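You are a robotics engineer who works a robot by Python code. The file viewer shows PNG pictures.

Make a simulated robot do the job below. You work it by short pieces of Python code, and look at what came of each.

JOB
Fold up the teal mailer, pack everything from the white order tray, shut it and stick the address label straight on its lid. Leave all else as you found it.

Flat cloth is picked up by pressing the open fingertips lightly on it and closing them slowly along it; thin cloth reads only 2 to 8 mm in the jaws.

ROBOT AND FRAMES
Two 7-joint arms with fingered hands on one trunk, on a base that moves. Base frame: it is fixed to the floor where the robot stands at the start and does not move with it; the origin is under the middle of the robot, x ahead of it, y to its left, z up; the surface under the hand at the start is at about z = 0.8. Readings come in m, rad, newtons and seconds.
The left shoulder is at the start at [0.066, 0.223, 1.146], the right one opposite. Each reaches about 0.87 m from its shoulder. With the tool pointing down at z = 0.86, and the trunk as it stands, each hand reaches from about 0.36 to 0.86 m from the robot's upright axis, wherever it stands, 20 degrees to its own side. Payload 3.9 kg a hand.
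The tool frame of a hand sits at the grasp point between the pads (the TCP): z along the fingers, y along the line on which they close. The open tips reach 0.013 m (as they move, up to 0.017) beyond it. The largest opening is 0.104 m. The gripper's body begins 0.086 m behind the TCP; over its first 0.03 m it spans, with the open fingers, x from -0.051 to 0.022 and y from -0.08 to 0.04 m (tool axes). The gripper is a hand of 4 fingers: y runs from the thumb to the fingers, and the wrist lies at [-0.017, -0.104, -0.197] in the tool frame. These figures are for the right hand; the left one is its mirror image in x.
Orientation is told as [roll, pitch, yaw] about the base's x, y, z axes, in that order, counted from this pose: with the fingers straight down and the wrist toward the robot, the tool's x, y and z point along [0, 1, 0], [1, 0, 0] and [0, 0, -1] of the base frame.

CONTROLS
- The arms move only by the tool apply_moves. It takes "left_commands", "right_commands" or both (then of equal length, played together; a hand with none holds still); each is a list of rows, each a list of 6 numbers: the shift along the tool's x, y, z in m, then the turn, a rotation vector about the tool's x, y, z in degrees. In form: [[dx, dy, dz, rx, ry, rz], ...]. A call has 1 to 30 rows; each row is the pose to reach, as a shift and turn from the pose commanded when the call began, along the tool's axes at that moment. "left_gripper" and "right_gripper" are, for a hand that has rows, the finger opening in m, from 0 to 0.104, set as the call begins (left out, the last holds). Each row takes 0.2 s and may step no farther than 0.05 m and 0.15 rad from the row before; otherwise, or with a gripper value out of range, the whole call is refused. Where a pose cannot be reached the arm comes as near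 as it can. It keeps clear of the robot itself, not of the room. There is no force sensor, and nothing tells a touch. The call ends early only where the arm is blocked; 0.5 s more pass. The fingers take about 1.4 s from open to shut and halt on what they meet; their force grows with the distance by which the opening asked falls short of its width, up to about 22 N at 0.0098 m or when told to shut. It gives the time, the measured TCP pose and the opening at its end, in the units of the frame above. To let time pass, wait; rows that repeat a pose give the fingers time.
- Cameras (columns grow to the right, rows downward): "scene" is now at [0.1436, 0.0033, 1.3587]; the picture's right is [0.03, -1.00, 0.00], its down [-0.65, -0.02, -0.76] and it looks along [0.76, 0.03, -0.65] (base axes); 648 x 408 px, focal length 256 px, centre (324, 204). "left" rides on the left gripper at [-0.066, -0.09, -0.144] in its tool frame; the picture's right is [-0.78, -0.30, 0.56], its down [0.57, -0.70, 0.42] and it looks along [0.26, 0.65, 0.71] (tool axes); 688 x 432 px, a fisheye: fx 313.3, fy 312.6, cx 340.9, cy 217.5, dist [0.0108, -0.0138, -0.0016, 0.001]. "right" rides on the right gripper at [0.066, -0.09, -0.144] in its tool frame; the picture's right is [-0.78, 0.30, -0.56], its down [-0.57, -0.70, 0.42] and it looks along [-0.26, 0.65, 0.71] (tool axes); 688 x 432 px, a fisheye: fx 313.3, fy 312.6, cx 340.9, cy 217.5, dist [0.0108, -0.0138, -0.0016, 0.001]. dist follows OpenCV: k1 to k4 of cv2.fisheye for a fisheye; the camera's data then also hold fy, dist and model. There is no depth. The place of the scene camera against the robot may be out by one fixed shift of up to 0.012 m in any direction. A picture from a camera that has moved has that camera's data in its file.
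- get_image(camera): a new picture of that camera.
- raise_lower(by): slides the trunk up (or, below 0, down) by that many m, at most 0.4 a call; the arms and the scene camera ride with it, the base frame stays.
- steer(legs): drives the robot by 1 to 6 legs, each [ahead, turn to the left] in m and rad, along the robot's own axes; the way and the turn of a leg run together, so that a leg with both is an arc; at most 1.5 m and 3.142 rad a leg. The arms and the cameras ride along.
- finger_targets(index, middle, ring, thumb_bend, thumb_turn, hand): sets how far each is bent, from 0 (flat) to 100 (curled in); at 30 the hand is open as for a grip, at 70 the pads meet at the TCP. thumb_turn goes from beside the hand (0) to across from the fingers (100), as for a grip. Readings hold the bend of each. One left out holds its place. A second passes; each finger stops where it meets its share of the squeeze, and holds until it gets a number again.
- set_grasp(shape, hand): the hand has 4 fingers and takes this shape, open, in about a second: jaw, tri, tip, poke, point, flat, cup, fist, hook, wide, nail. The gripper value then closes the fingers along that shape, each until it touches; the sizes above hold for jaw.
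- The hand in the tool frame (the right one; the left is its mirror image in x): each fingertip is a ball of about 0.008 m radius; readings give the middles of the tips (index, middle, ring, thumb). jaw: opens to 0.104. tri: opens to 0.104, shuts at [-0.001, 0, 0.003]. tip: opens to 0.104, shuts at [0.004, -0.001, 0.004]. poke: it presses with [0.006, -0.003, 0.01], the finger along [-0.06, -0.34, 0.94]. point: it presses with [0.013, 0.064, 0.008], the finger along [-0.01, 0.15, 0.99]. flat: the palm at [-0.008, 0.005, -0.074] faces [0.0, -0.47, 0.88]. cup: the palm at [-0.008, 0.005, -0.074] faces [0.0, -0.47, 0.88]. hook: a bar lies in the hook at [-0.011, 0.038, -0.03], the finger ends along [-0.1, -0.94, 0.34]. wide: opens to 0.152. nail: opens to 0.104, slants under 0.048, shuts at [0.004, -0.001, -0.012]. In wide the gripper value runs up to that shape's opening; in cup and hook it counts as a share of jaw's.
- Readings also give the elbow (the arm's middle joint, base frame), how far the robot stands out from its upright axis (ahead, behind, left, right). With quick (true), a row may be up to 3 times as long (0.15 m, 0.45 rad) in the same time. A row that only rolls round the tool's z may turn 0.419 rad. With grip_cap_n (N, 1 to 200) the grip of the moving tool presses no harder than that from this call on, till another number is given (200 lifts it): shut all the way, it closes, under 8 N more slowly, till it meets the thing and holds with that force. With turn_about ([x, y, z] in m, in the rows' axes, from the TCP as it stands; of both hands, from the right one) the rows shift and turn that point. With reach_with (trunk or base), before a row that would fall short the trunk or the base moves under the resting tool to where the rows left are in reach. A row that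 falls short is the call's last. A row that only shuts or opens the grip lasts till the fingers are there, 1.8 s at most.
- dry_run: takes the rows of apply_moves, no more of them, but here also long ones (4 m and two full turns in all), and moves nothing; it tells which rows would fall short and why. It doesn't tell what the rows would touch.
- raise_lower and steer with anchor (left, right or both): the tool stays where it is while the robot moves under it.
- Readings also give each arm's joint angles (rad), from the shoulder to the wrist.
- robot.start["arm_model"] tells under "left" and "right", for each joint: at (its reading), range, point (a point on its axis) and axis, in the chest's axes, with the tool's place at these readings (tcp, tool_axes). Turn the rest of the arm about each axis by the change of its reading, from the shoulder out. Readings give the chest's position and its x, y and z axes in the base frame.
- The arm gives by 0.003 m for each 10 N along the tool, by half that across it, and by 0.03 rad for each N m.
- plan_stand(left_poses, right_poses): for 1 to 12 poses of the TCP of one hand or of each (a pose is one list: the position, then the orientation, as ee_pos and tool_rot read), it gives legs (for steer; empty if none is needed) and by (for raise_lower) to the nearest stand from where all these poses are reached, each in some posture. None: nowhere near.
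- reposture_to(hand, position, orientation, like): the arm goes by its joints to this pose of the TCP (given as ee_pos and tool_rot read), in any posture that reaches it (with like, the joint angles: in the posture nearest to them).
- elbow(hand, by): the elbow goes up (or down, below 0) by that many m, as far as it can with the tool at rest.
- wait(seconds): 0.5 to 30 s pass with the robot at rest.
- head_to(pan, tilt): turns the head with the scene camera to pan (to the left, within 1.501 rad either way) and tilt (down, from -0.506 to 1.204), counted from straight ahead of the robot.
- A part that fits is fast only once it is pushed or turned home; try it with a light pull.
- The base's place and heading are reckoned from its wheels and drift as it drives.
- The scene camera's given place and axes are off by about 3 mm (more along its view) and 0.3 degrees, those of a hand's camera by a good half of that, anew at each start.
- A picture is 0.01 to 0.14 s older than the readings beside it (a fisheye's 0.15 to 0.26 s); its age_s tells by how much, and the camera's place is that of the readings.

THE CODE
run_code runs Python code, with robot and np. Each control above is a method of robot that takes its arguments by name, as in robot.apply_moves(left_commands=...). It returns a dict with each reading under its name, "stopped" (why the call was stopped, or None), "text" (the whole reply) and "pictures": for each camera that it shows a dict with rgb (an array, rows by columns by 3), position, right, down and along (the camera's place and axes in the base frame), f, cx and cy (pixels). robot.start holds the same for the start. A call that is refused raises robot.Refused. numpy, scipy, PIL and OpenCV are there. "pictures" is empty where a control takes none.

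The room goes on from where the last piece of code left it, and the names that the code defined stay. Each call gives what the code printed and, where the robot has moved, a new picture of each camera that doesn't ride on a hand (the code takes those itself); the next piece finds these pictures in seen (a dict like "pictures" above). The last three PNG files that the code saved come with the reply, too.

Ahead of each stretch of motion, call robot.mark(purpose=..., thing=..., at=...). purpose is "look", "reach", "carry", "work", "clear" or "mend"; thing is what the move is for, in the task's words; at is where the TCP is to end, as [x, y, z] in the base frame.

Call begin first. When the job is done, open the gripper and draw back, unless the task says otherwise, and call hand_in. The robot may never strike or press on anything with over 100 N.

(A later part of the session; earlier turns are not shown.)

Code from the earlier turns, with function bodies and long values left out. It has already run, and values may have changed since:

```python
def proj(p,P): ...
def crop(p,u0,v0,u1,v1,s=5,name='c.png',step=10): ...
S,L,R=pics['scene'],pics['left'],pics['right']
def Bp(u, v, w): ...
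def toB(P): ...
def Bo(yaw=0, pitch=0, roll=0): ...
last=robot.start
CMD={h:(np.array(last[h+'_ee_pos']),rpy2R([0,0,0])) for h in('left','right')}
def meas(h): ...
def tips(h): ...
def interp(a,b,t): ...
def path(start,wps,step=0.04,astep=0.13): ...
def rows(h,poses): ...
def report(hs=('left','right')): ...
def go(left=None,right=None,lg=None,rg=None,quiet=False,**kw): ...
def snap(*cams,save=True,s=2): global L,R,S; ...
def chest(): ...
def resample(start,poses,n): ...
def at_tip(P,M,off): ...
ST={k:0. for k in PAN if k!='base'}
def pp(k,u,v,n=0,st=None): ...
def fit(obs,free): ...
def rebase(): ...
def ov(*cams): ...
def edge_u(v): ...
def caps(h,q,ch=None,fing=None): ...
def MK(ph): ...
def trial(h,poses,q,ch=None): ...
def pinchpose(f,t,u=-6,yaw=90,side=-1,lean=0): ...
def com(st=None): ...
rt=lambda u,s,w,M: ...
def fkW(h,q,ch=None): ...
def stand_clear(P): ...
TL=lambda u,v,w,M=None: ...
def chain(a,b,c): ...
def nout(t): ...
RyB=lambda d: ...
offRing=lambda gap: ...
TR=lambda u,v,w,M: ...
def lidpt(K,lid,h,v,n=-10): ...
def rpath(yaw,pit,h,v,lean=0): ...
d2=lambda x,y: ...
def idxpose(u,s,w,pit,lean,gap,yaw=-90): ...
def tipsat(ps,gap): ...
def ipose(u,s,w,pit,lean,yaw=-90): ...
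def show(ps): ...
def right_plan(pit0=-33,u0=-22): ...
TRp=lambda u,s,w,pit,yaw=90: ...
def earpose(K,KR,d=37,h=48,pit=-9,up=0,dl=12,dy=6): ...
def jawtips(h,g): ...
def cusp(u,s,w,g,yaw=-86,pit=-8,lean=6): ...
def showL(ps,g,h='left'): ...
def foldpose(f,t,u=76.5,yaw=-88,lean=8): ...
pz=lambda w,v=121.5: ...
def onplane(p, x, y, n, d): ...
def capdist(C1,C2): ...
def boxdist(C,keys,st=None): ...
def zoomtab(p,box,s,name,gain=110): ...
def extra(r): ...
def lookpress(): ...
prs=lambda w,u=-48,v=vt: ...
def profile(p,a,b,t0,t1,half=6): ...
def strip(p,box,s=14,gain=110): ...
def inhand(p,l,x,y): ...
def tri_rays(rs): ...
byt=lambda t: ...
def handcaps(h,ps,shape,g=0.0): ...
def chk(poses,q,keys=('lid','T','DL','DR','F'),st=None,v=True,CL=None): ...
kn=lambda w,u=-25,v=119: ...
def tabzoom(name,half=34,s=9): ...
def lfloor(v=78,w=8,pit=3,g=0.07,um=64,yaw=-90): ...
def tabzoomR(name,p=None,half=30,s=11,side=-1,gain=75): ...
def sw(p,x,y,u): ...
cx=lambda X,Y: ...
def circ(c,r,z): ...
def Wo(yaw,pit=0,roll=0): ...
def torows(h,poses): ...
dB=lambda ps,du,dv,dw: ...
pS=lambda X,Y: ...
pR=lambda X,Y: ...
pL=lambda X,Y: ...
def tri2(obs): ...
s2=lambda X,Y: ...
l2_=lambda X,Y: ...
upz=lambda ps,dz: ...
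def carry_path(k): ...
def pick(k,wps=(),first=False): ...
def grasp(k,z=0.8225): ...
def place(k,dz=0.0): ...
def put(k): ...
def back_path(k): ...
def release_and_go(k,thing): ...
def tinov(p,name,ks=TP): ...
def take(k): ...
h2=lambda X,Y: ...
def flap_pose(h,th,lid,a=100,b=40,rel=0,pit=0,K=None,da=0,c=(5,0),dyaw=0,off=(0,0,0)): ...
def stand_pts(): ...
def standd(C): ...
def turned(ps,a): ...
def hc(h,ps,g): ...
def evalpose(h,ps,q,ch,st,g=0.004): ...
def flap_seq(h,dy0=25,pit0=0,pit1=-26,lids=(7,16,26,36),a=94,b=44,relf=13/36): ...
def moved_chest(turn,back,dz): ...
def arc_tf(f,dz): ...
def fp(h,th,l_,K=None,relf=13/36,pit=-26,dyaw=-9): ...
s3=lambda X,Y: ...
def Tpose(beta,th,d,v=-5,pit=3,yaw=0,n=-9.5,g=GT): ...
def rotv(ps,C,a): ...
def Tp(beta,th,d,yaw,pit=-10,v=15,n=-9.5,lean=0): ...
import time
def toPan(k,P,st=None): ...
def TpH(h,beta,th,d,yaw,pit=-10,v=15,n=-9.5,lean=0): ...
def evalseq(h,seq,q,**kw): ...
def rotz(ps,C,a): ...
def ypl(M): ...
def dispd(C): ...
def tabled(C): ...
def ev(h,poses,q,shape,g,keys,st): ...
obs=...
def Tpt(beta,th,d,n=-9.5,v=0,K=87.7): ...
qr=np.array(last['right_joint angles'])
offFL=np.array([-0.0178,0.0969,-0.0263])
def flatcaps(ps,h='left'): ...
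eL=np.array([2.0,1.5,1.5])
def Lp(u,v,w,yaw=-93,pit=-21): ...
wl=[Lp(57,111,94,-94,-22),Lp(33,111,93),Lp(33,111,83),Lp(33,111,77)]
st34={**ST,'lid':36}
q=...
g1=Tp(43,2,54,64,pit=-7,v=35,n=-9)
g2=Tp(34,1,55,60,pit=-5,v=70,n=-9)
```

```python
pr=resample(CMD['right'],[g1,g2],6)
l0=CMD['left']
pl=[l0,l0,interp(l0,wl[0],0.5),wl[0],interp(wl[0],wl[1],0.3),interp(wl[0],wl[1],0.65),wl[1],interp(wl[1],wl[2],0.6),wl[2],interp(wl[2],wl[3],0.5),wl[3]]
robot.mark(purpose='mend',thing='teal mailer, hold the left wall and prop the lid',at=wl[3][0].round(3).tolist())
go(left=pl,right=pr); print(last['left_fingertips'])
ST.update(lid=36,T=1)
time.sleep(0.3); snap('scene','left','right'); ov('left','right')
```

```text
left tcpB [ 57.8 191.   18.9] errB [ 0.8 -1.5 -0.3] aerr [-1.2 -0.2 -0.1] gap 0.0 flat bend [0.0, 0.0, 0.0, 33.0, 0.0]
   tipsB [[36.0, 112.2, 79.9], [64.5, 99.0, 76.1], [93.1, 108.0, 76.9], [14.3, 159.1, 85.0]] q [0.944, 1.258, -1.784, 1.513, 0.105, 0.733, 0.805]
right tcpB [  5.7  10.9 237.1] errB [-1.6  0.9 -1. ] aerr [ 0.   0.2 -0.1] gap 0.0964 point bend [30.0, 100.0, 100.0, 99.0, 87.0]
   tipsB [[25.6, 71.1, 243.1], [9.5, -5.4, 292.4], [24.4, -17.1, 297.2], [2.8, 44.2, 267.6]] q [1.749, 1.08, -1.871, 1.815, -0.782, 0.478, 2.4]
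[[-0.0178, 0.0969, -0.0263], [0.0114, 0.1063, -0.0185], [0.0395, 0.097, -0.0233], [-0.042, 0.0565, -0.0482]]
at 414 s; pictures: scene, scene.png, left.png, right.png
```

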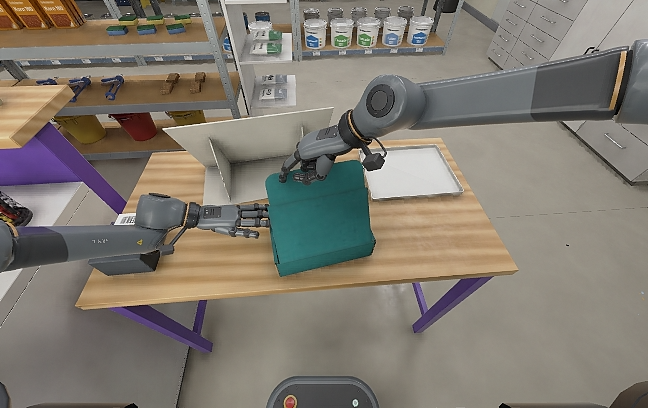

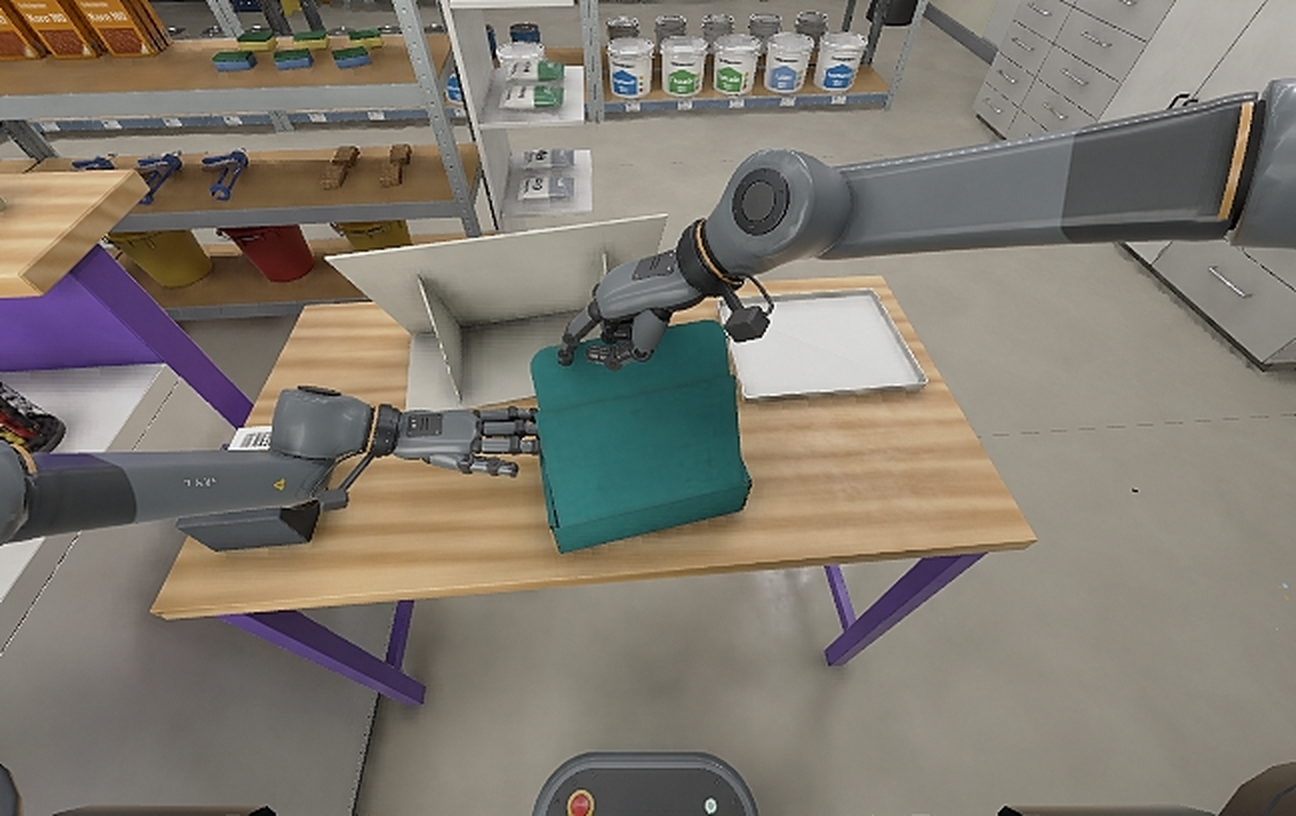

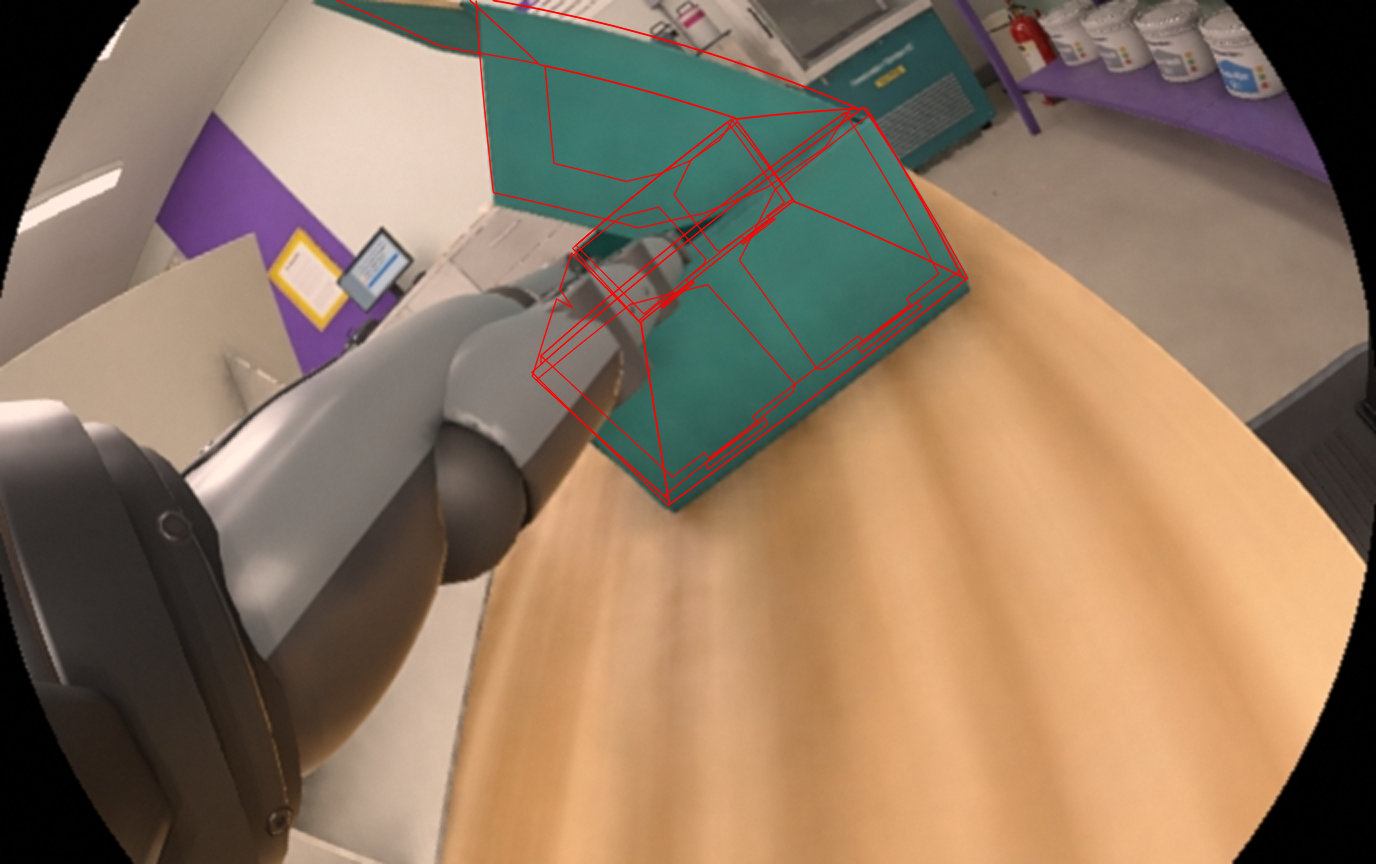

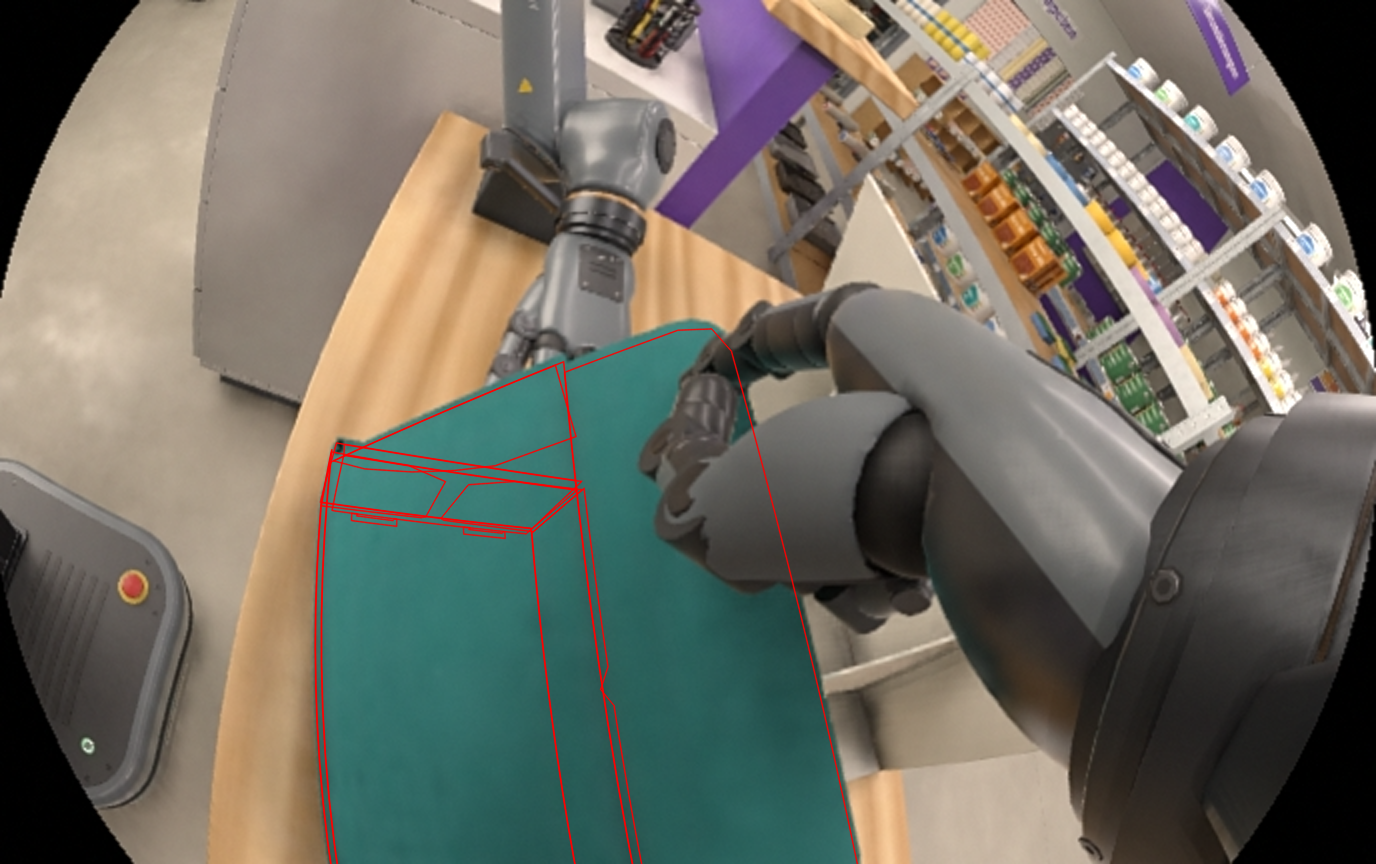

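```python
obs=[(L,(674,512),'base',(73.4,124.5)),(L,(970,288),'base',(-73.4,124.5)),(L,(870,116),'K',(-148.5,121)),(L,(493,204),'DL',(-261,179)),
(R,(337,440),'K',(-148.5,121)),(R,(565,351),'lid',(-290,113.5)),
(S,(561,552),'base',(-73.4,124.5)),(S,(745,508),'base',(-73.4,-124.5)),(S,(751,482),'K',(-148.5,-121)),(S,(735,376),'lid',(-290,-113.5))]
fit(obs,['du','dv','da','K','lid','DL'])
rebase()
print('beta',ST['K']-90+ST['lid'],'tip in T',toPan('T',toB(tips('right'))[0]).round(1),'L idx in DL',toPan('DL',toB(tips('left'))[0]).round(1))
report()
ov('left','scene'); crop(L,250,70,450,190,6,'c.png')
```

```text
{'du': 1.4, 'dv': 5.5, 'da': 0.1, 'K': 88.2, 'lid': 36.7, 'DL': 90.4} res [3.  2.  3.2 1.3 1.  1.7 1.8 1.2 1.  1.2]
{'c': array([ 0.61405125, -0.18873869]), 'a': 21.047242953571104, 'z': 0.8035}
beta 34.907854298185285 tip in T [-343.3   65.5  -15. ] L idx in DL [-215.7  201.4    6.3]
left tcpB [ 56.7 185.3  18.9] errB [ 0.8 -1.5 -0.3] aerr [-1.2 -0.2 -0.1] gap 0.0 flat bend [0.0, 0.0, 0.0, 33.0, 0.0]
   tipsB [[34.8, 106.6, 79.9], [63.3, 93.4, 76.1], [91.9, 102.2, 76.9], [13.1, 153.6, 85.0]] q [0.944, 1.258, -1.784, 1.513, 0.105, 0.733, 0.805]
right tcpB [  4.3   5.4 237.1] errB [-1.6  0.9 -1. ] aerr [ 0.   0.2 -0.1] gap 0.0964 point bend [30.0, 100.0, 100.0, 99.0, 87.0]
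   tipsB [[24.3, 65.5, 243.1], [8.1, -10.9, 292.4], [22.9, -22.6, 297.2], [1.5, 38.7, 267.6]] q [1.749, 1.08, -1.871, 1.815, -0.782, 0.478, 2.4]
at 414 s; pictures: left.png, scene.png, c.png
```

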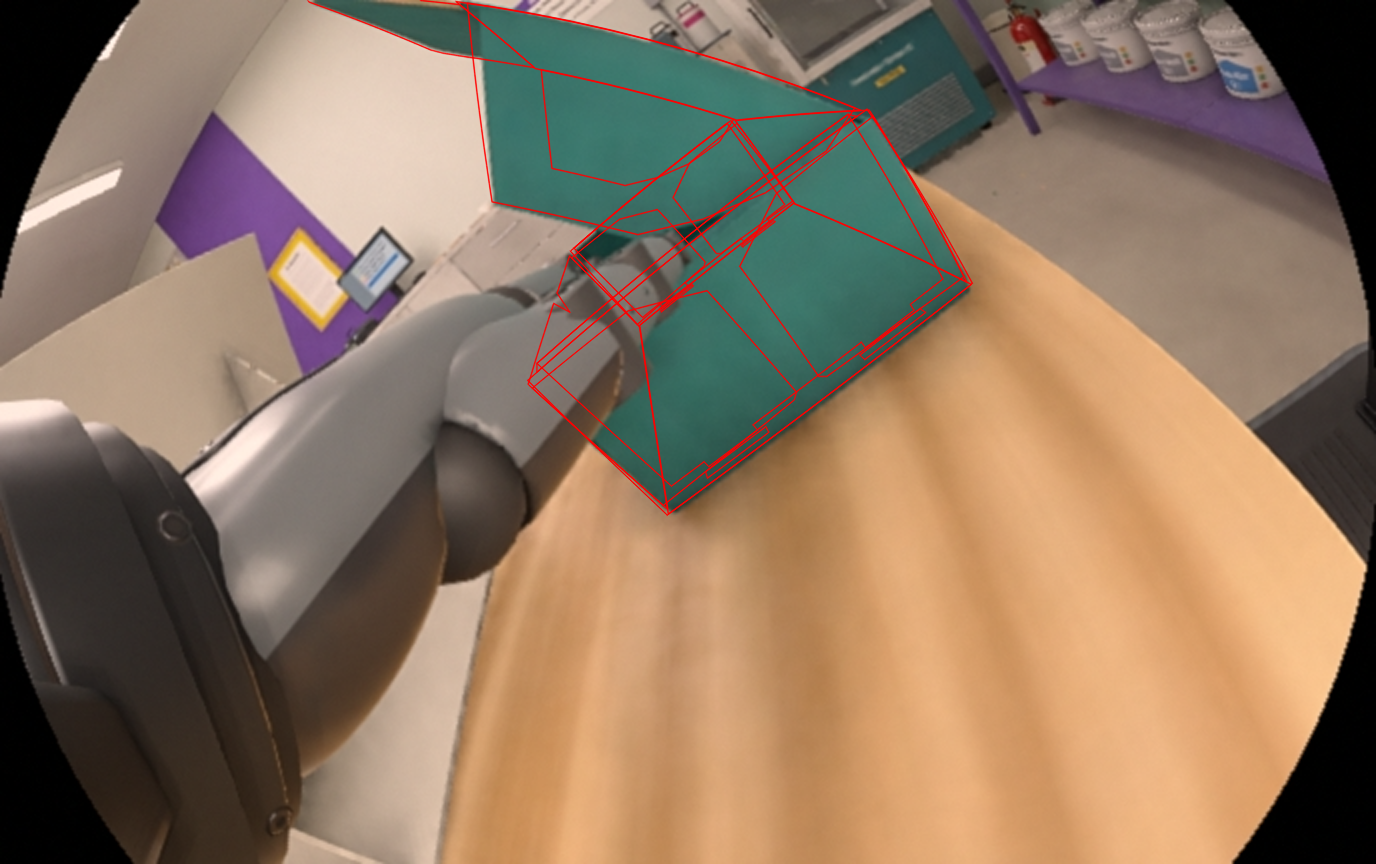

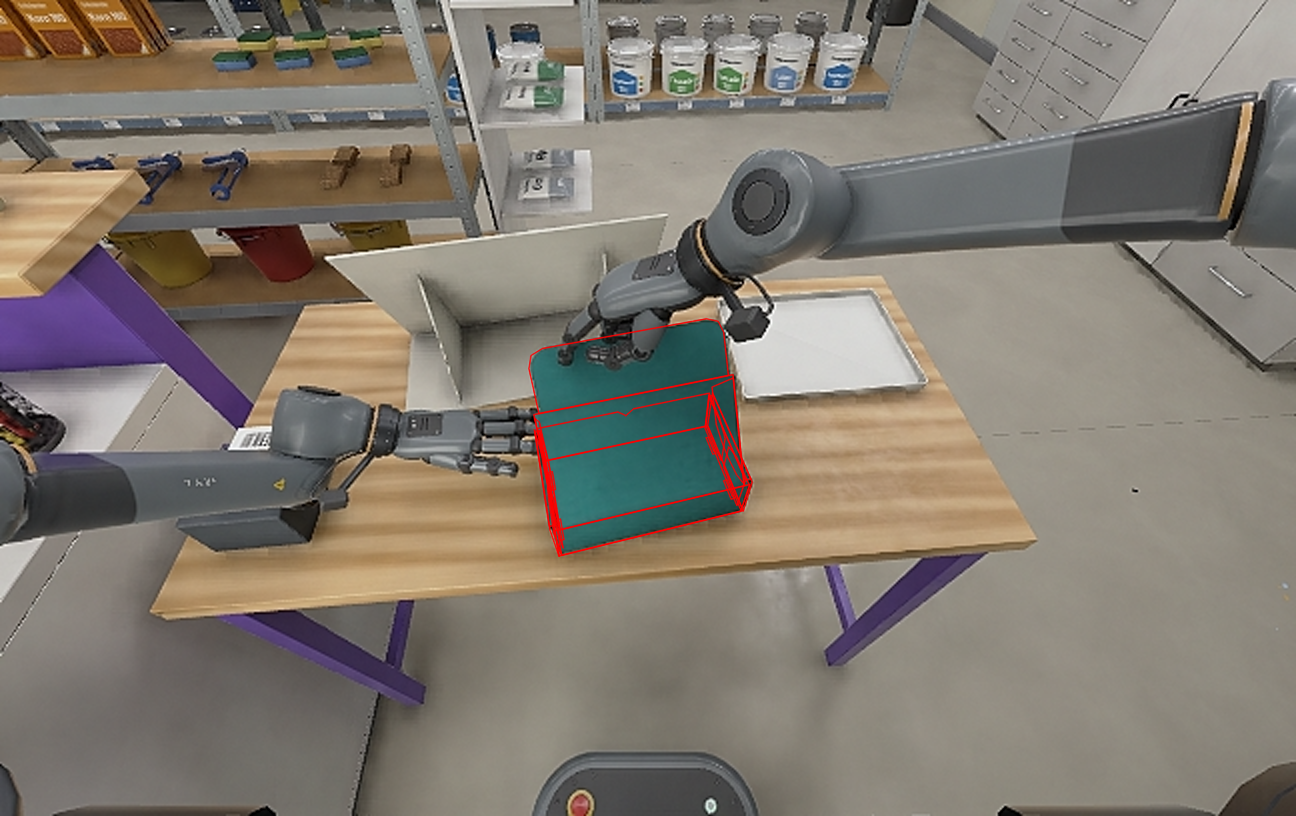

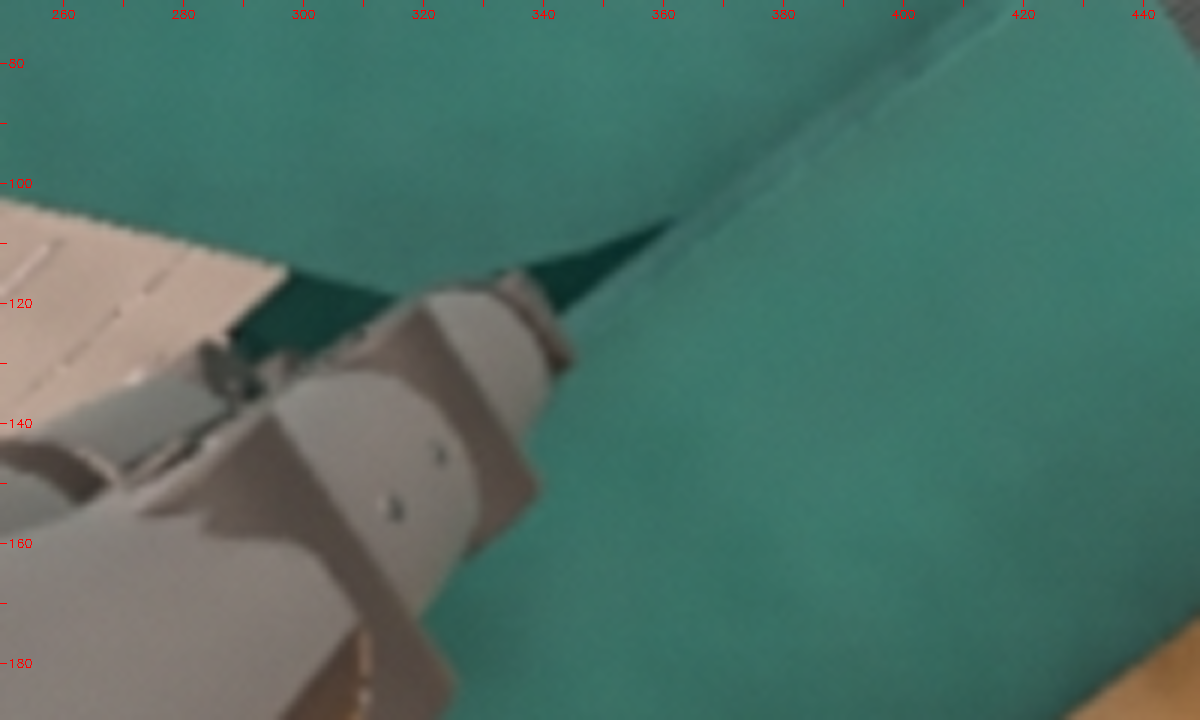

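```python
l0=CMD['left']; pl=[dB(l0,0,0,-1.5),dB(l0,0,0,-3.5)]
S1=[(40,3,55,61),(43,12,55,63),(43.3,40,53,70),(43.5,70,50,80)]
pr=path(CMD['right'],[Tp(*s,pit=-5,v=66,n=-8) for s in S1],step=0.014,astep=0.07)
robot.mark(purpose='work',thing='teal mailer, tuck flap',at=pr[-1][0].round(3).tolist())
print(len(pr)); go(left=pl,right=pr); print(last['left_fingertips'])
time.sleep(0.3); snap('scene','left','right')
ST.update(lid=43.5+90-ST['K'],T=70); ov('left','right')
```

```text
10
left tcpB [ 55.3 184.9  18.9] errB [-0.6 -2.   3.2] aerr [-1.7 -0.2  0.1] gap 0.0 flat bend [0.0, 0.0, 0.0, 33.0, 0.0]
   tipsB [[34.0, 107.6, 79.3], [62.1, 94.3, 78.5], [90.9, 102.4, 77.6], [12.0, 153.6, 85.4]] q [0.934, 1.253, -1.777, 1.508, 0.115, 0.737, 0.798]
right tcpB [ 71.5   4.6 162.3] errB [-0.7  1.6  1.7] aerr [ 0.9  0.3 -0.4] gap 0.0 point bend [28.0, 100.0, 100.0, 99.0, 87.0]
   tipsB [[70.9, 70.3, 169.8], [80.4, -10.3, 217.4], [98.3, -16.4, 222.2], [57.4, 34.5, 193.2]] q [1.436, 0.764, -1.684, 1.285, -0.604, 0.805, 1.787]
[[-0.0176, 0.0955, -0.0254], [0.0112, 0.1062, -0.0203], [0.0395, 0.097, -0.0233], [-0.042, 0.0565, -0.0482]]
at 417 s; pictures: scene, scene.png, left.png, right.png
```

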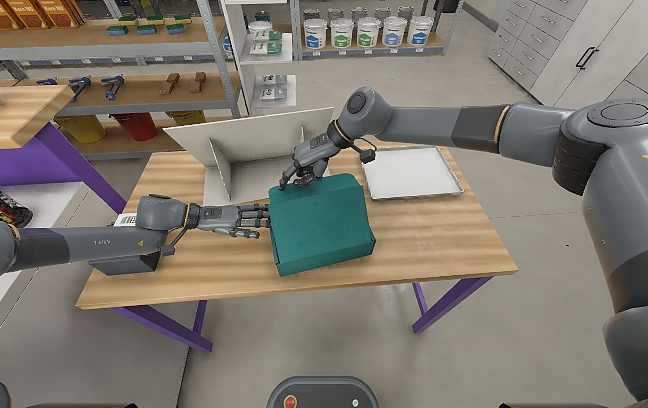

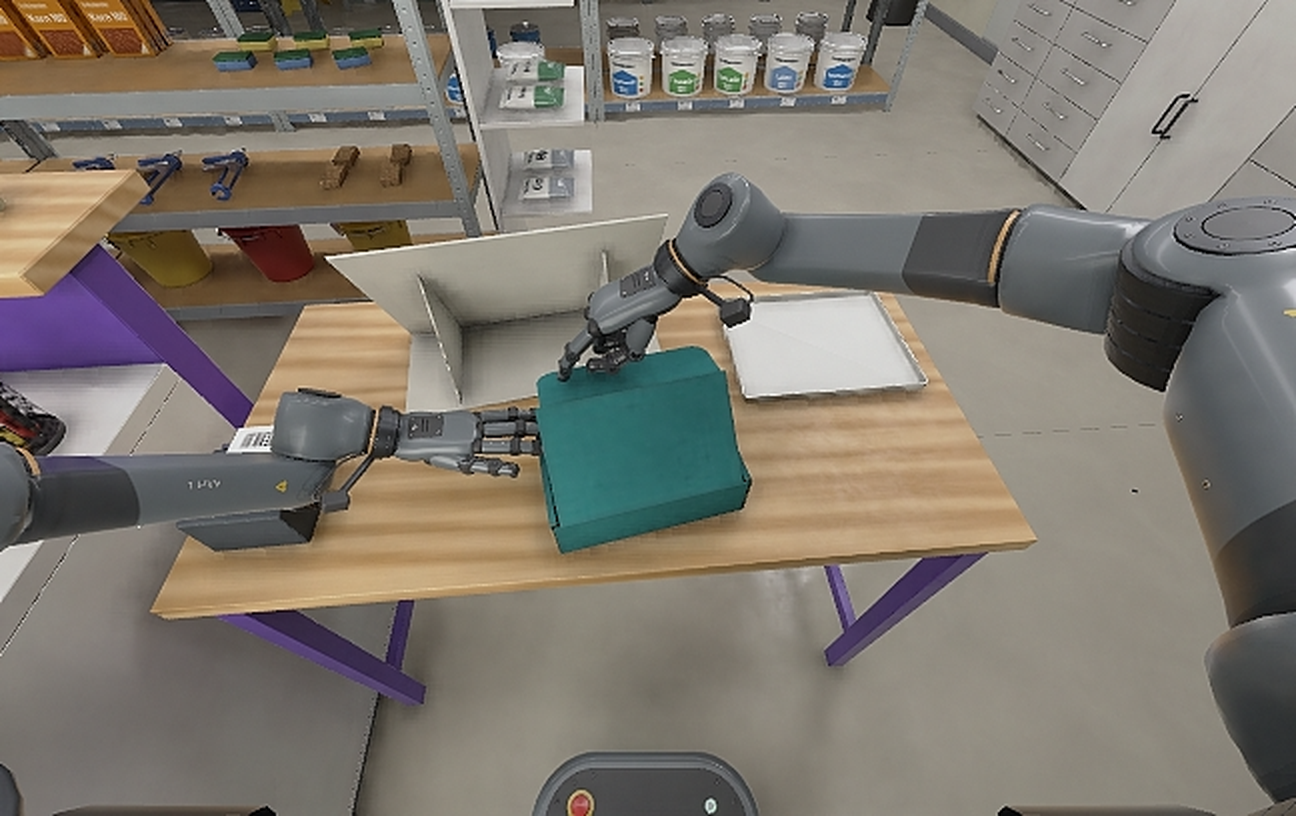

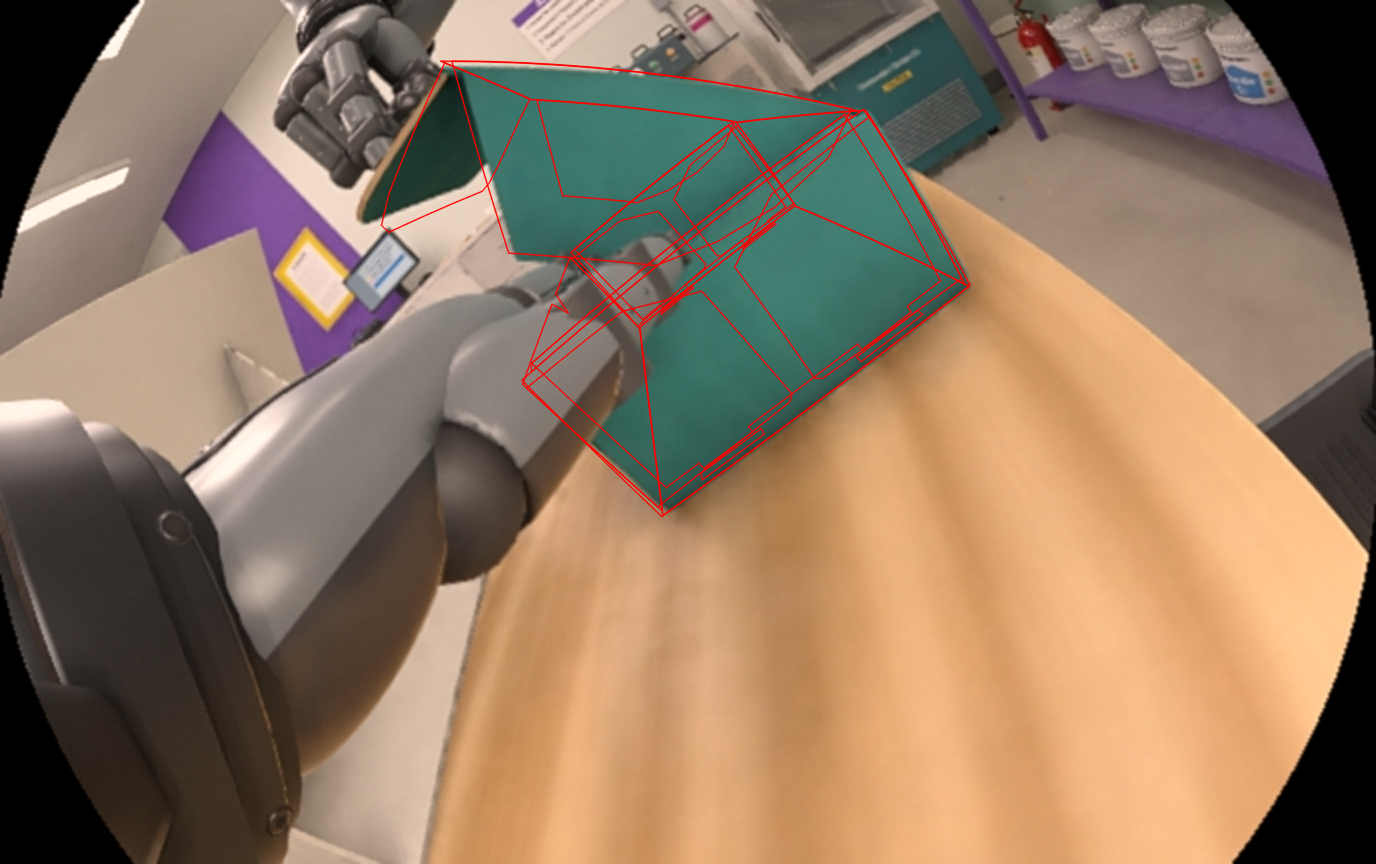

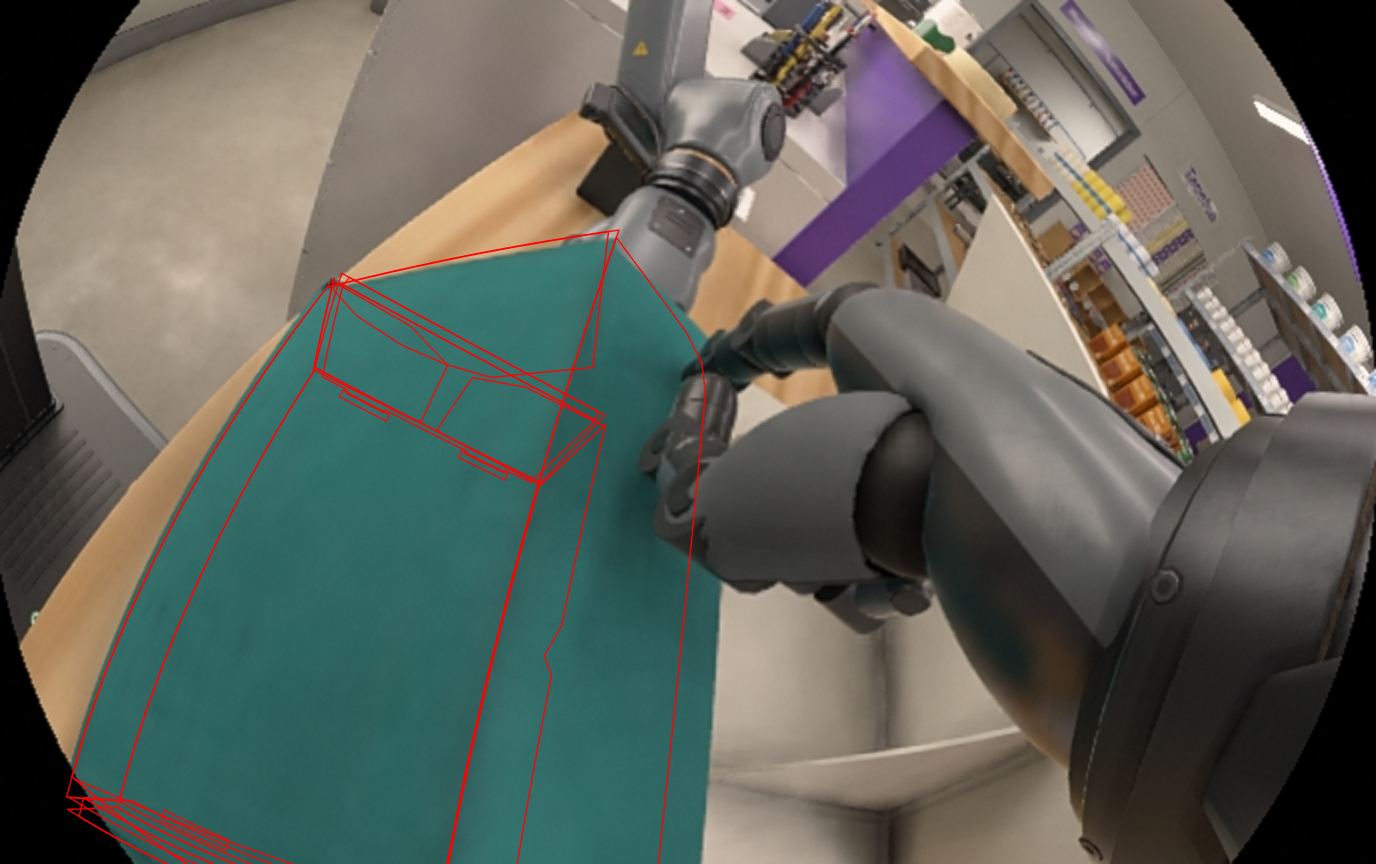

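```python
obs=[(L,(667,512),'base',(73.4,124.5)),(L,(969,288),'base',(-73.4,124.5)),(L,(868,113),'K',(-148.5,121)),(L,(517,260),'DL',(-261,179)),(L,(450,66),'lid',(-290,113.5)),(L,(363,220),'T',(-358,90)),
(R,(332,281),'K',(-148.5,121)),(R,(616,237),'lid',(-290,113.5))]
fit(obs,['du','dv','lid','DL','T'])
print('beta',ST['K']-90+ST['lid'],'tips in T',toPan('T',toB(tips('right'))).round(1),'L idx in DL',toPan('DL',toB(tips('left'))[0]).round(1))
ov('left','right'); crop(L,120,0,270,140,7,'c.png')
print(proj(L,tips('right')).round(1))
```

```text
{'du': -1.5, 'dv': -1.5, 'lid': 46.7, 'DL': 88.0, 'T': 56.6} res [0.9 2.8 2.7 1.  3.2 0.3 1.6 0.2]
beta 44.84659900149006 tips in T [[-338.6   71.9   -4.1]
 [-338.5   -8.8  -52.7]
 [-355.1  -14.9  -60.9]
 [-320.8   36.   -24.4]] L idx in DL [-230.   189.3    7. ]
[[197.3  85.1]
 [188.3  56.9]
 [176.8  65.9]
 [204.2  55.5]]
at 417 s; pictures: left.png, right.png, c.png
```

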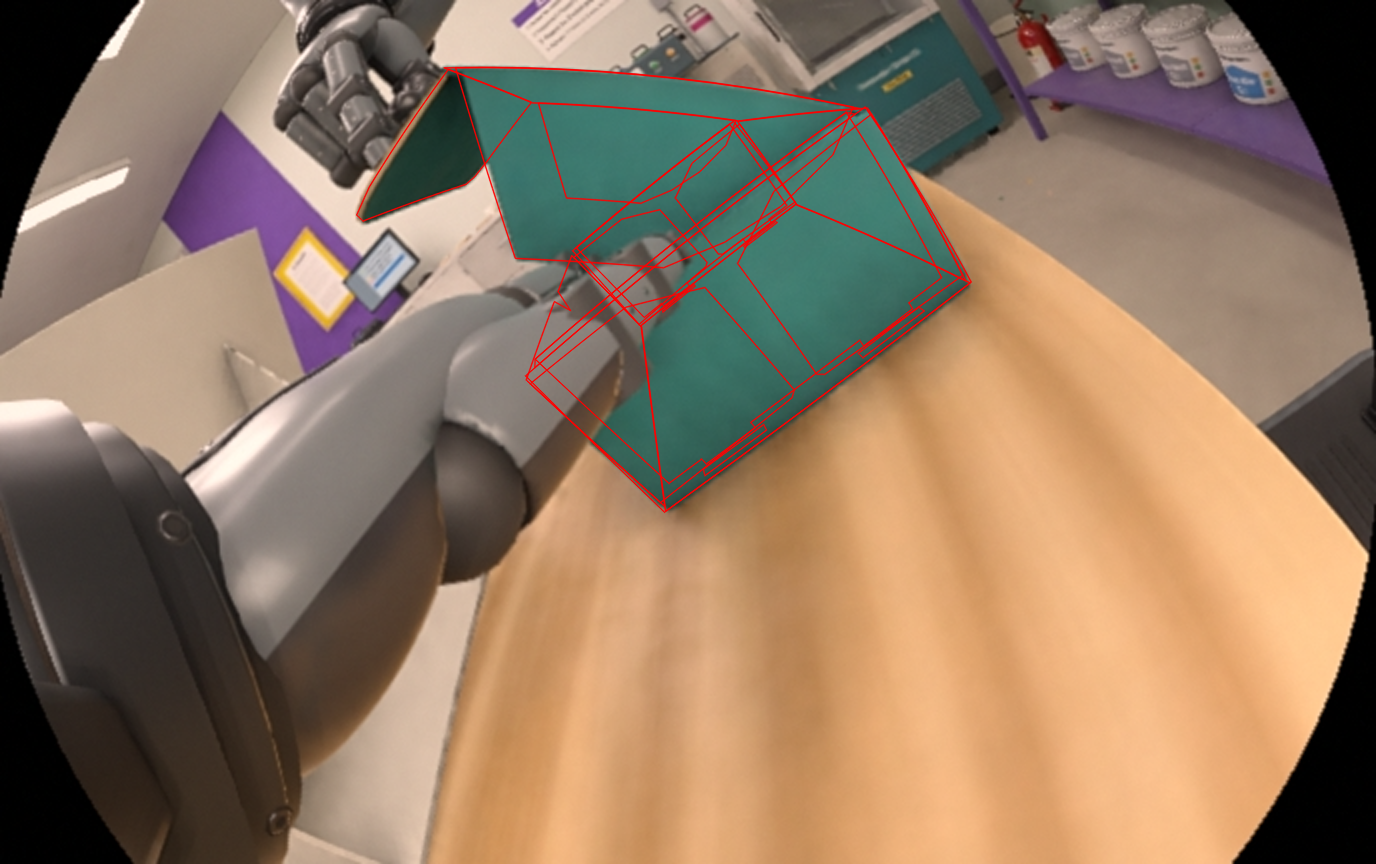

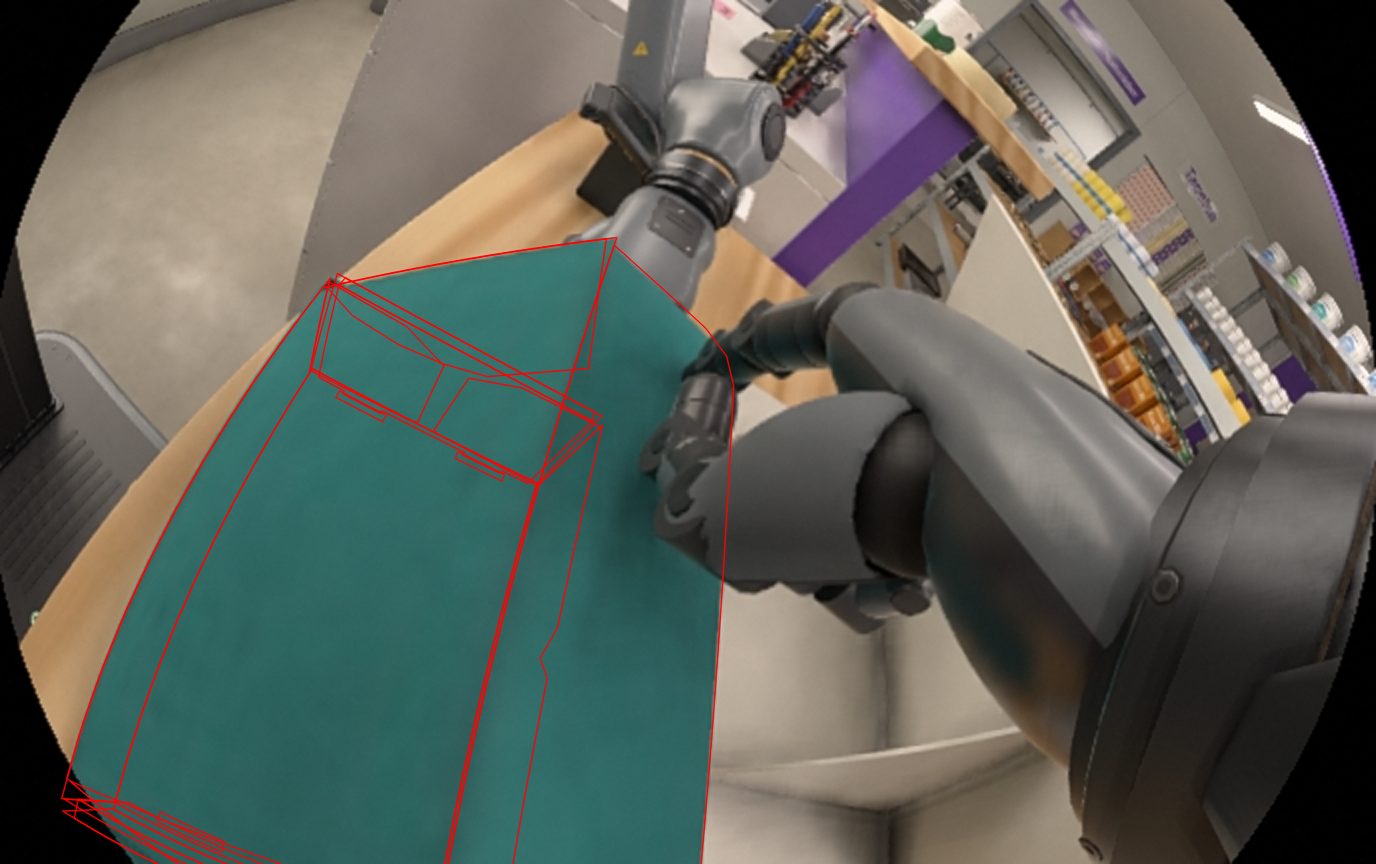

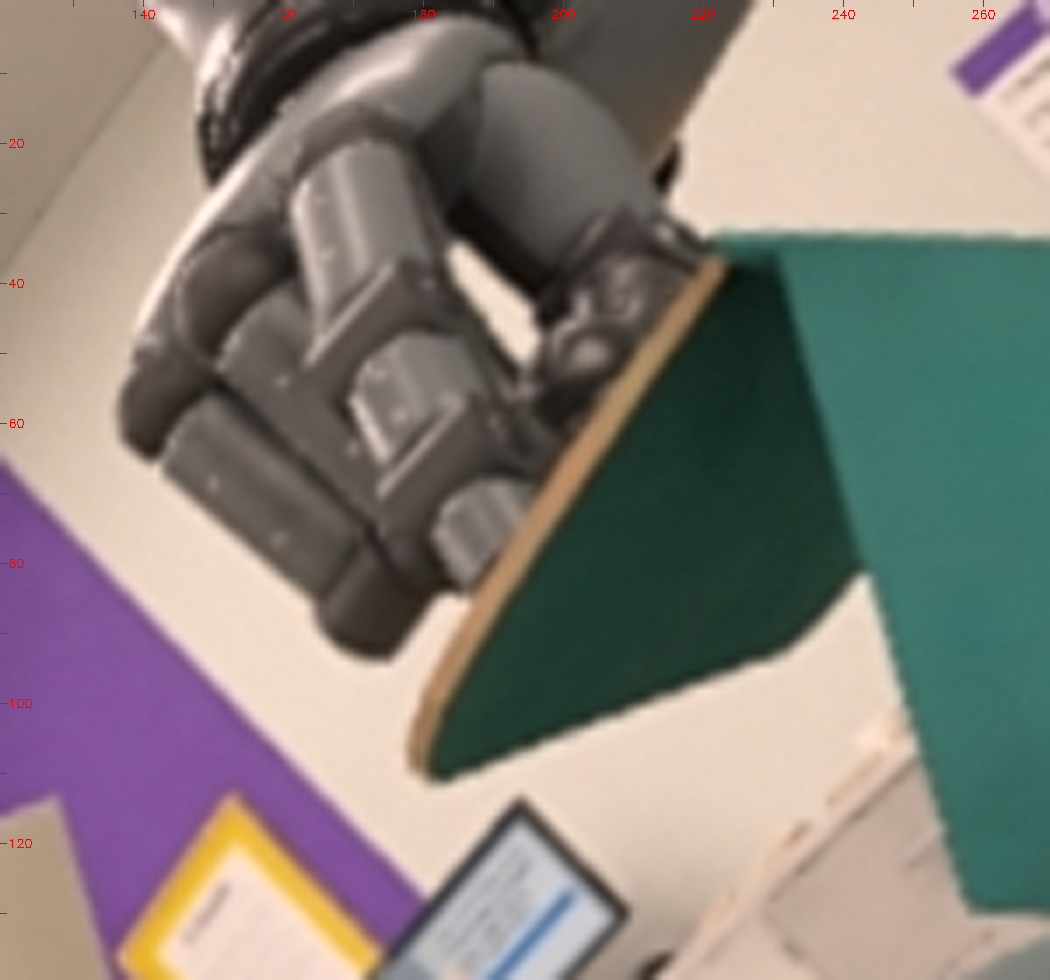

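```python
rebase()
def Tpt(beta,th,d,n=-9.5,v=0,K=88.2):
    return pp('T',-290-d,v,n,{**ST,'K':K,'lid':beta+90-K,'T':th})
S2=[(45,75,48,84),(45.3,90,47,90),(45.6,102,46,95)]
pr=path(CMD['right'],[Tp(*s,pit=-4,v=68,n=-3) for s in S2],step=0.010,astep=0.07)
print(robot.dry_run(right_commands=rows('right',pr))['text'][:60])
robot.mark(purpose='work',thing='teal mailer, tuck flap',at=pr[-1][0].round(3).tolist())
print(len(pr)); go(right=pr); report(['left'])
time.sleep(0.3); snap('scene','left','right')
ST.update(lid=45.6+90-ST['K'],T=102); ov('left','right')
```

```text
{'c': array([ 0.61315519, -0.19069671]), 'a': 21.047242953571104, 'z': 0.8035}
every row is in reach
right fingertips at the last pose, as 
6
right tcpB [ 71.1   7.6 133.8] errB [0.2 0.  0.4] aerr [ 0.8  0.4 -0.7] gap 0.0961 point bend [32.0, 100.0, 100.0, 99.0, 87.0]
   tipsB [[54.6, 66.1, 138.5], [83.3, -3.6, 189.2], [102.1, -4.8, 194.1], [49.8, 33.4, 164.2]] q [1.396, 0.627, -1.677, 1.084, -0.586, 1.019, 1.534]
left tcpB [ 58.4 185.5  18.2] errB [ 0.9 -2.8  2.5] aerr [-1.9 -0.3  0.1] gap 0.0962 flat bend [0.0, 0.0, 0.0, 33.0, 0.0]
   tipsB [[37.3, 108.5, 77.1], [65.0, 94.4, 76.8], [93.9, 103.2, 77.1], [15.0, 154.4, 84.8]] q [0.934, 1.253, -1.777, 1.51, 0.115, 0.738, 0.798]
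at 418 s; pictures: scene, scene.png, left.png, right.png
```

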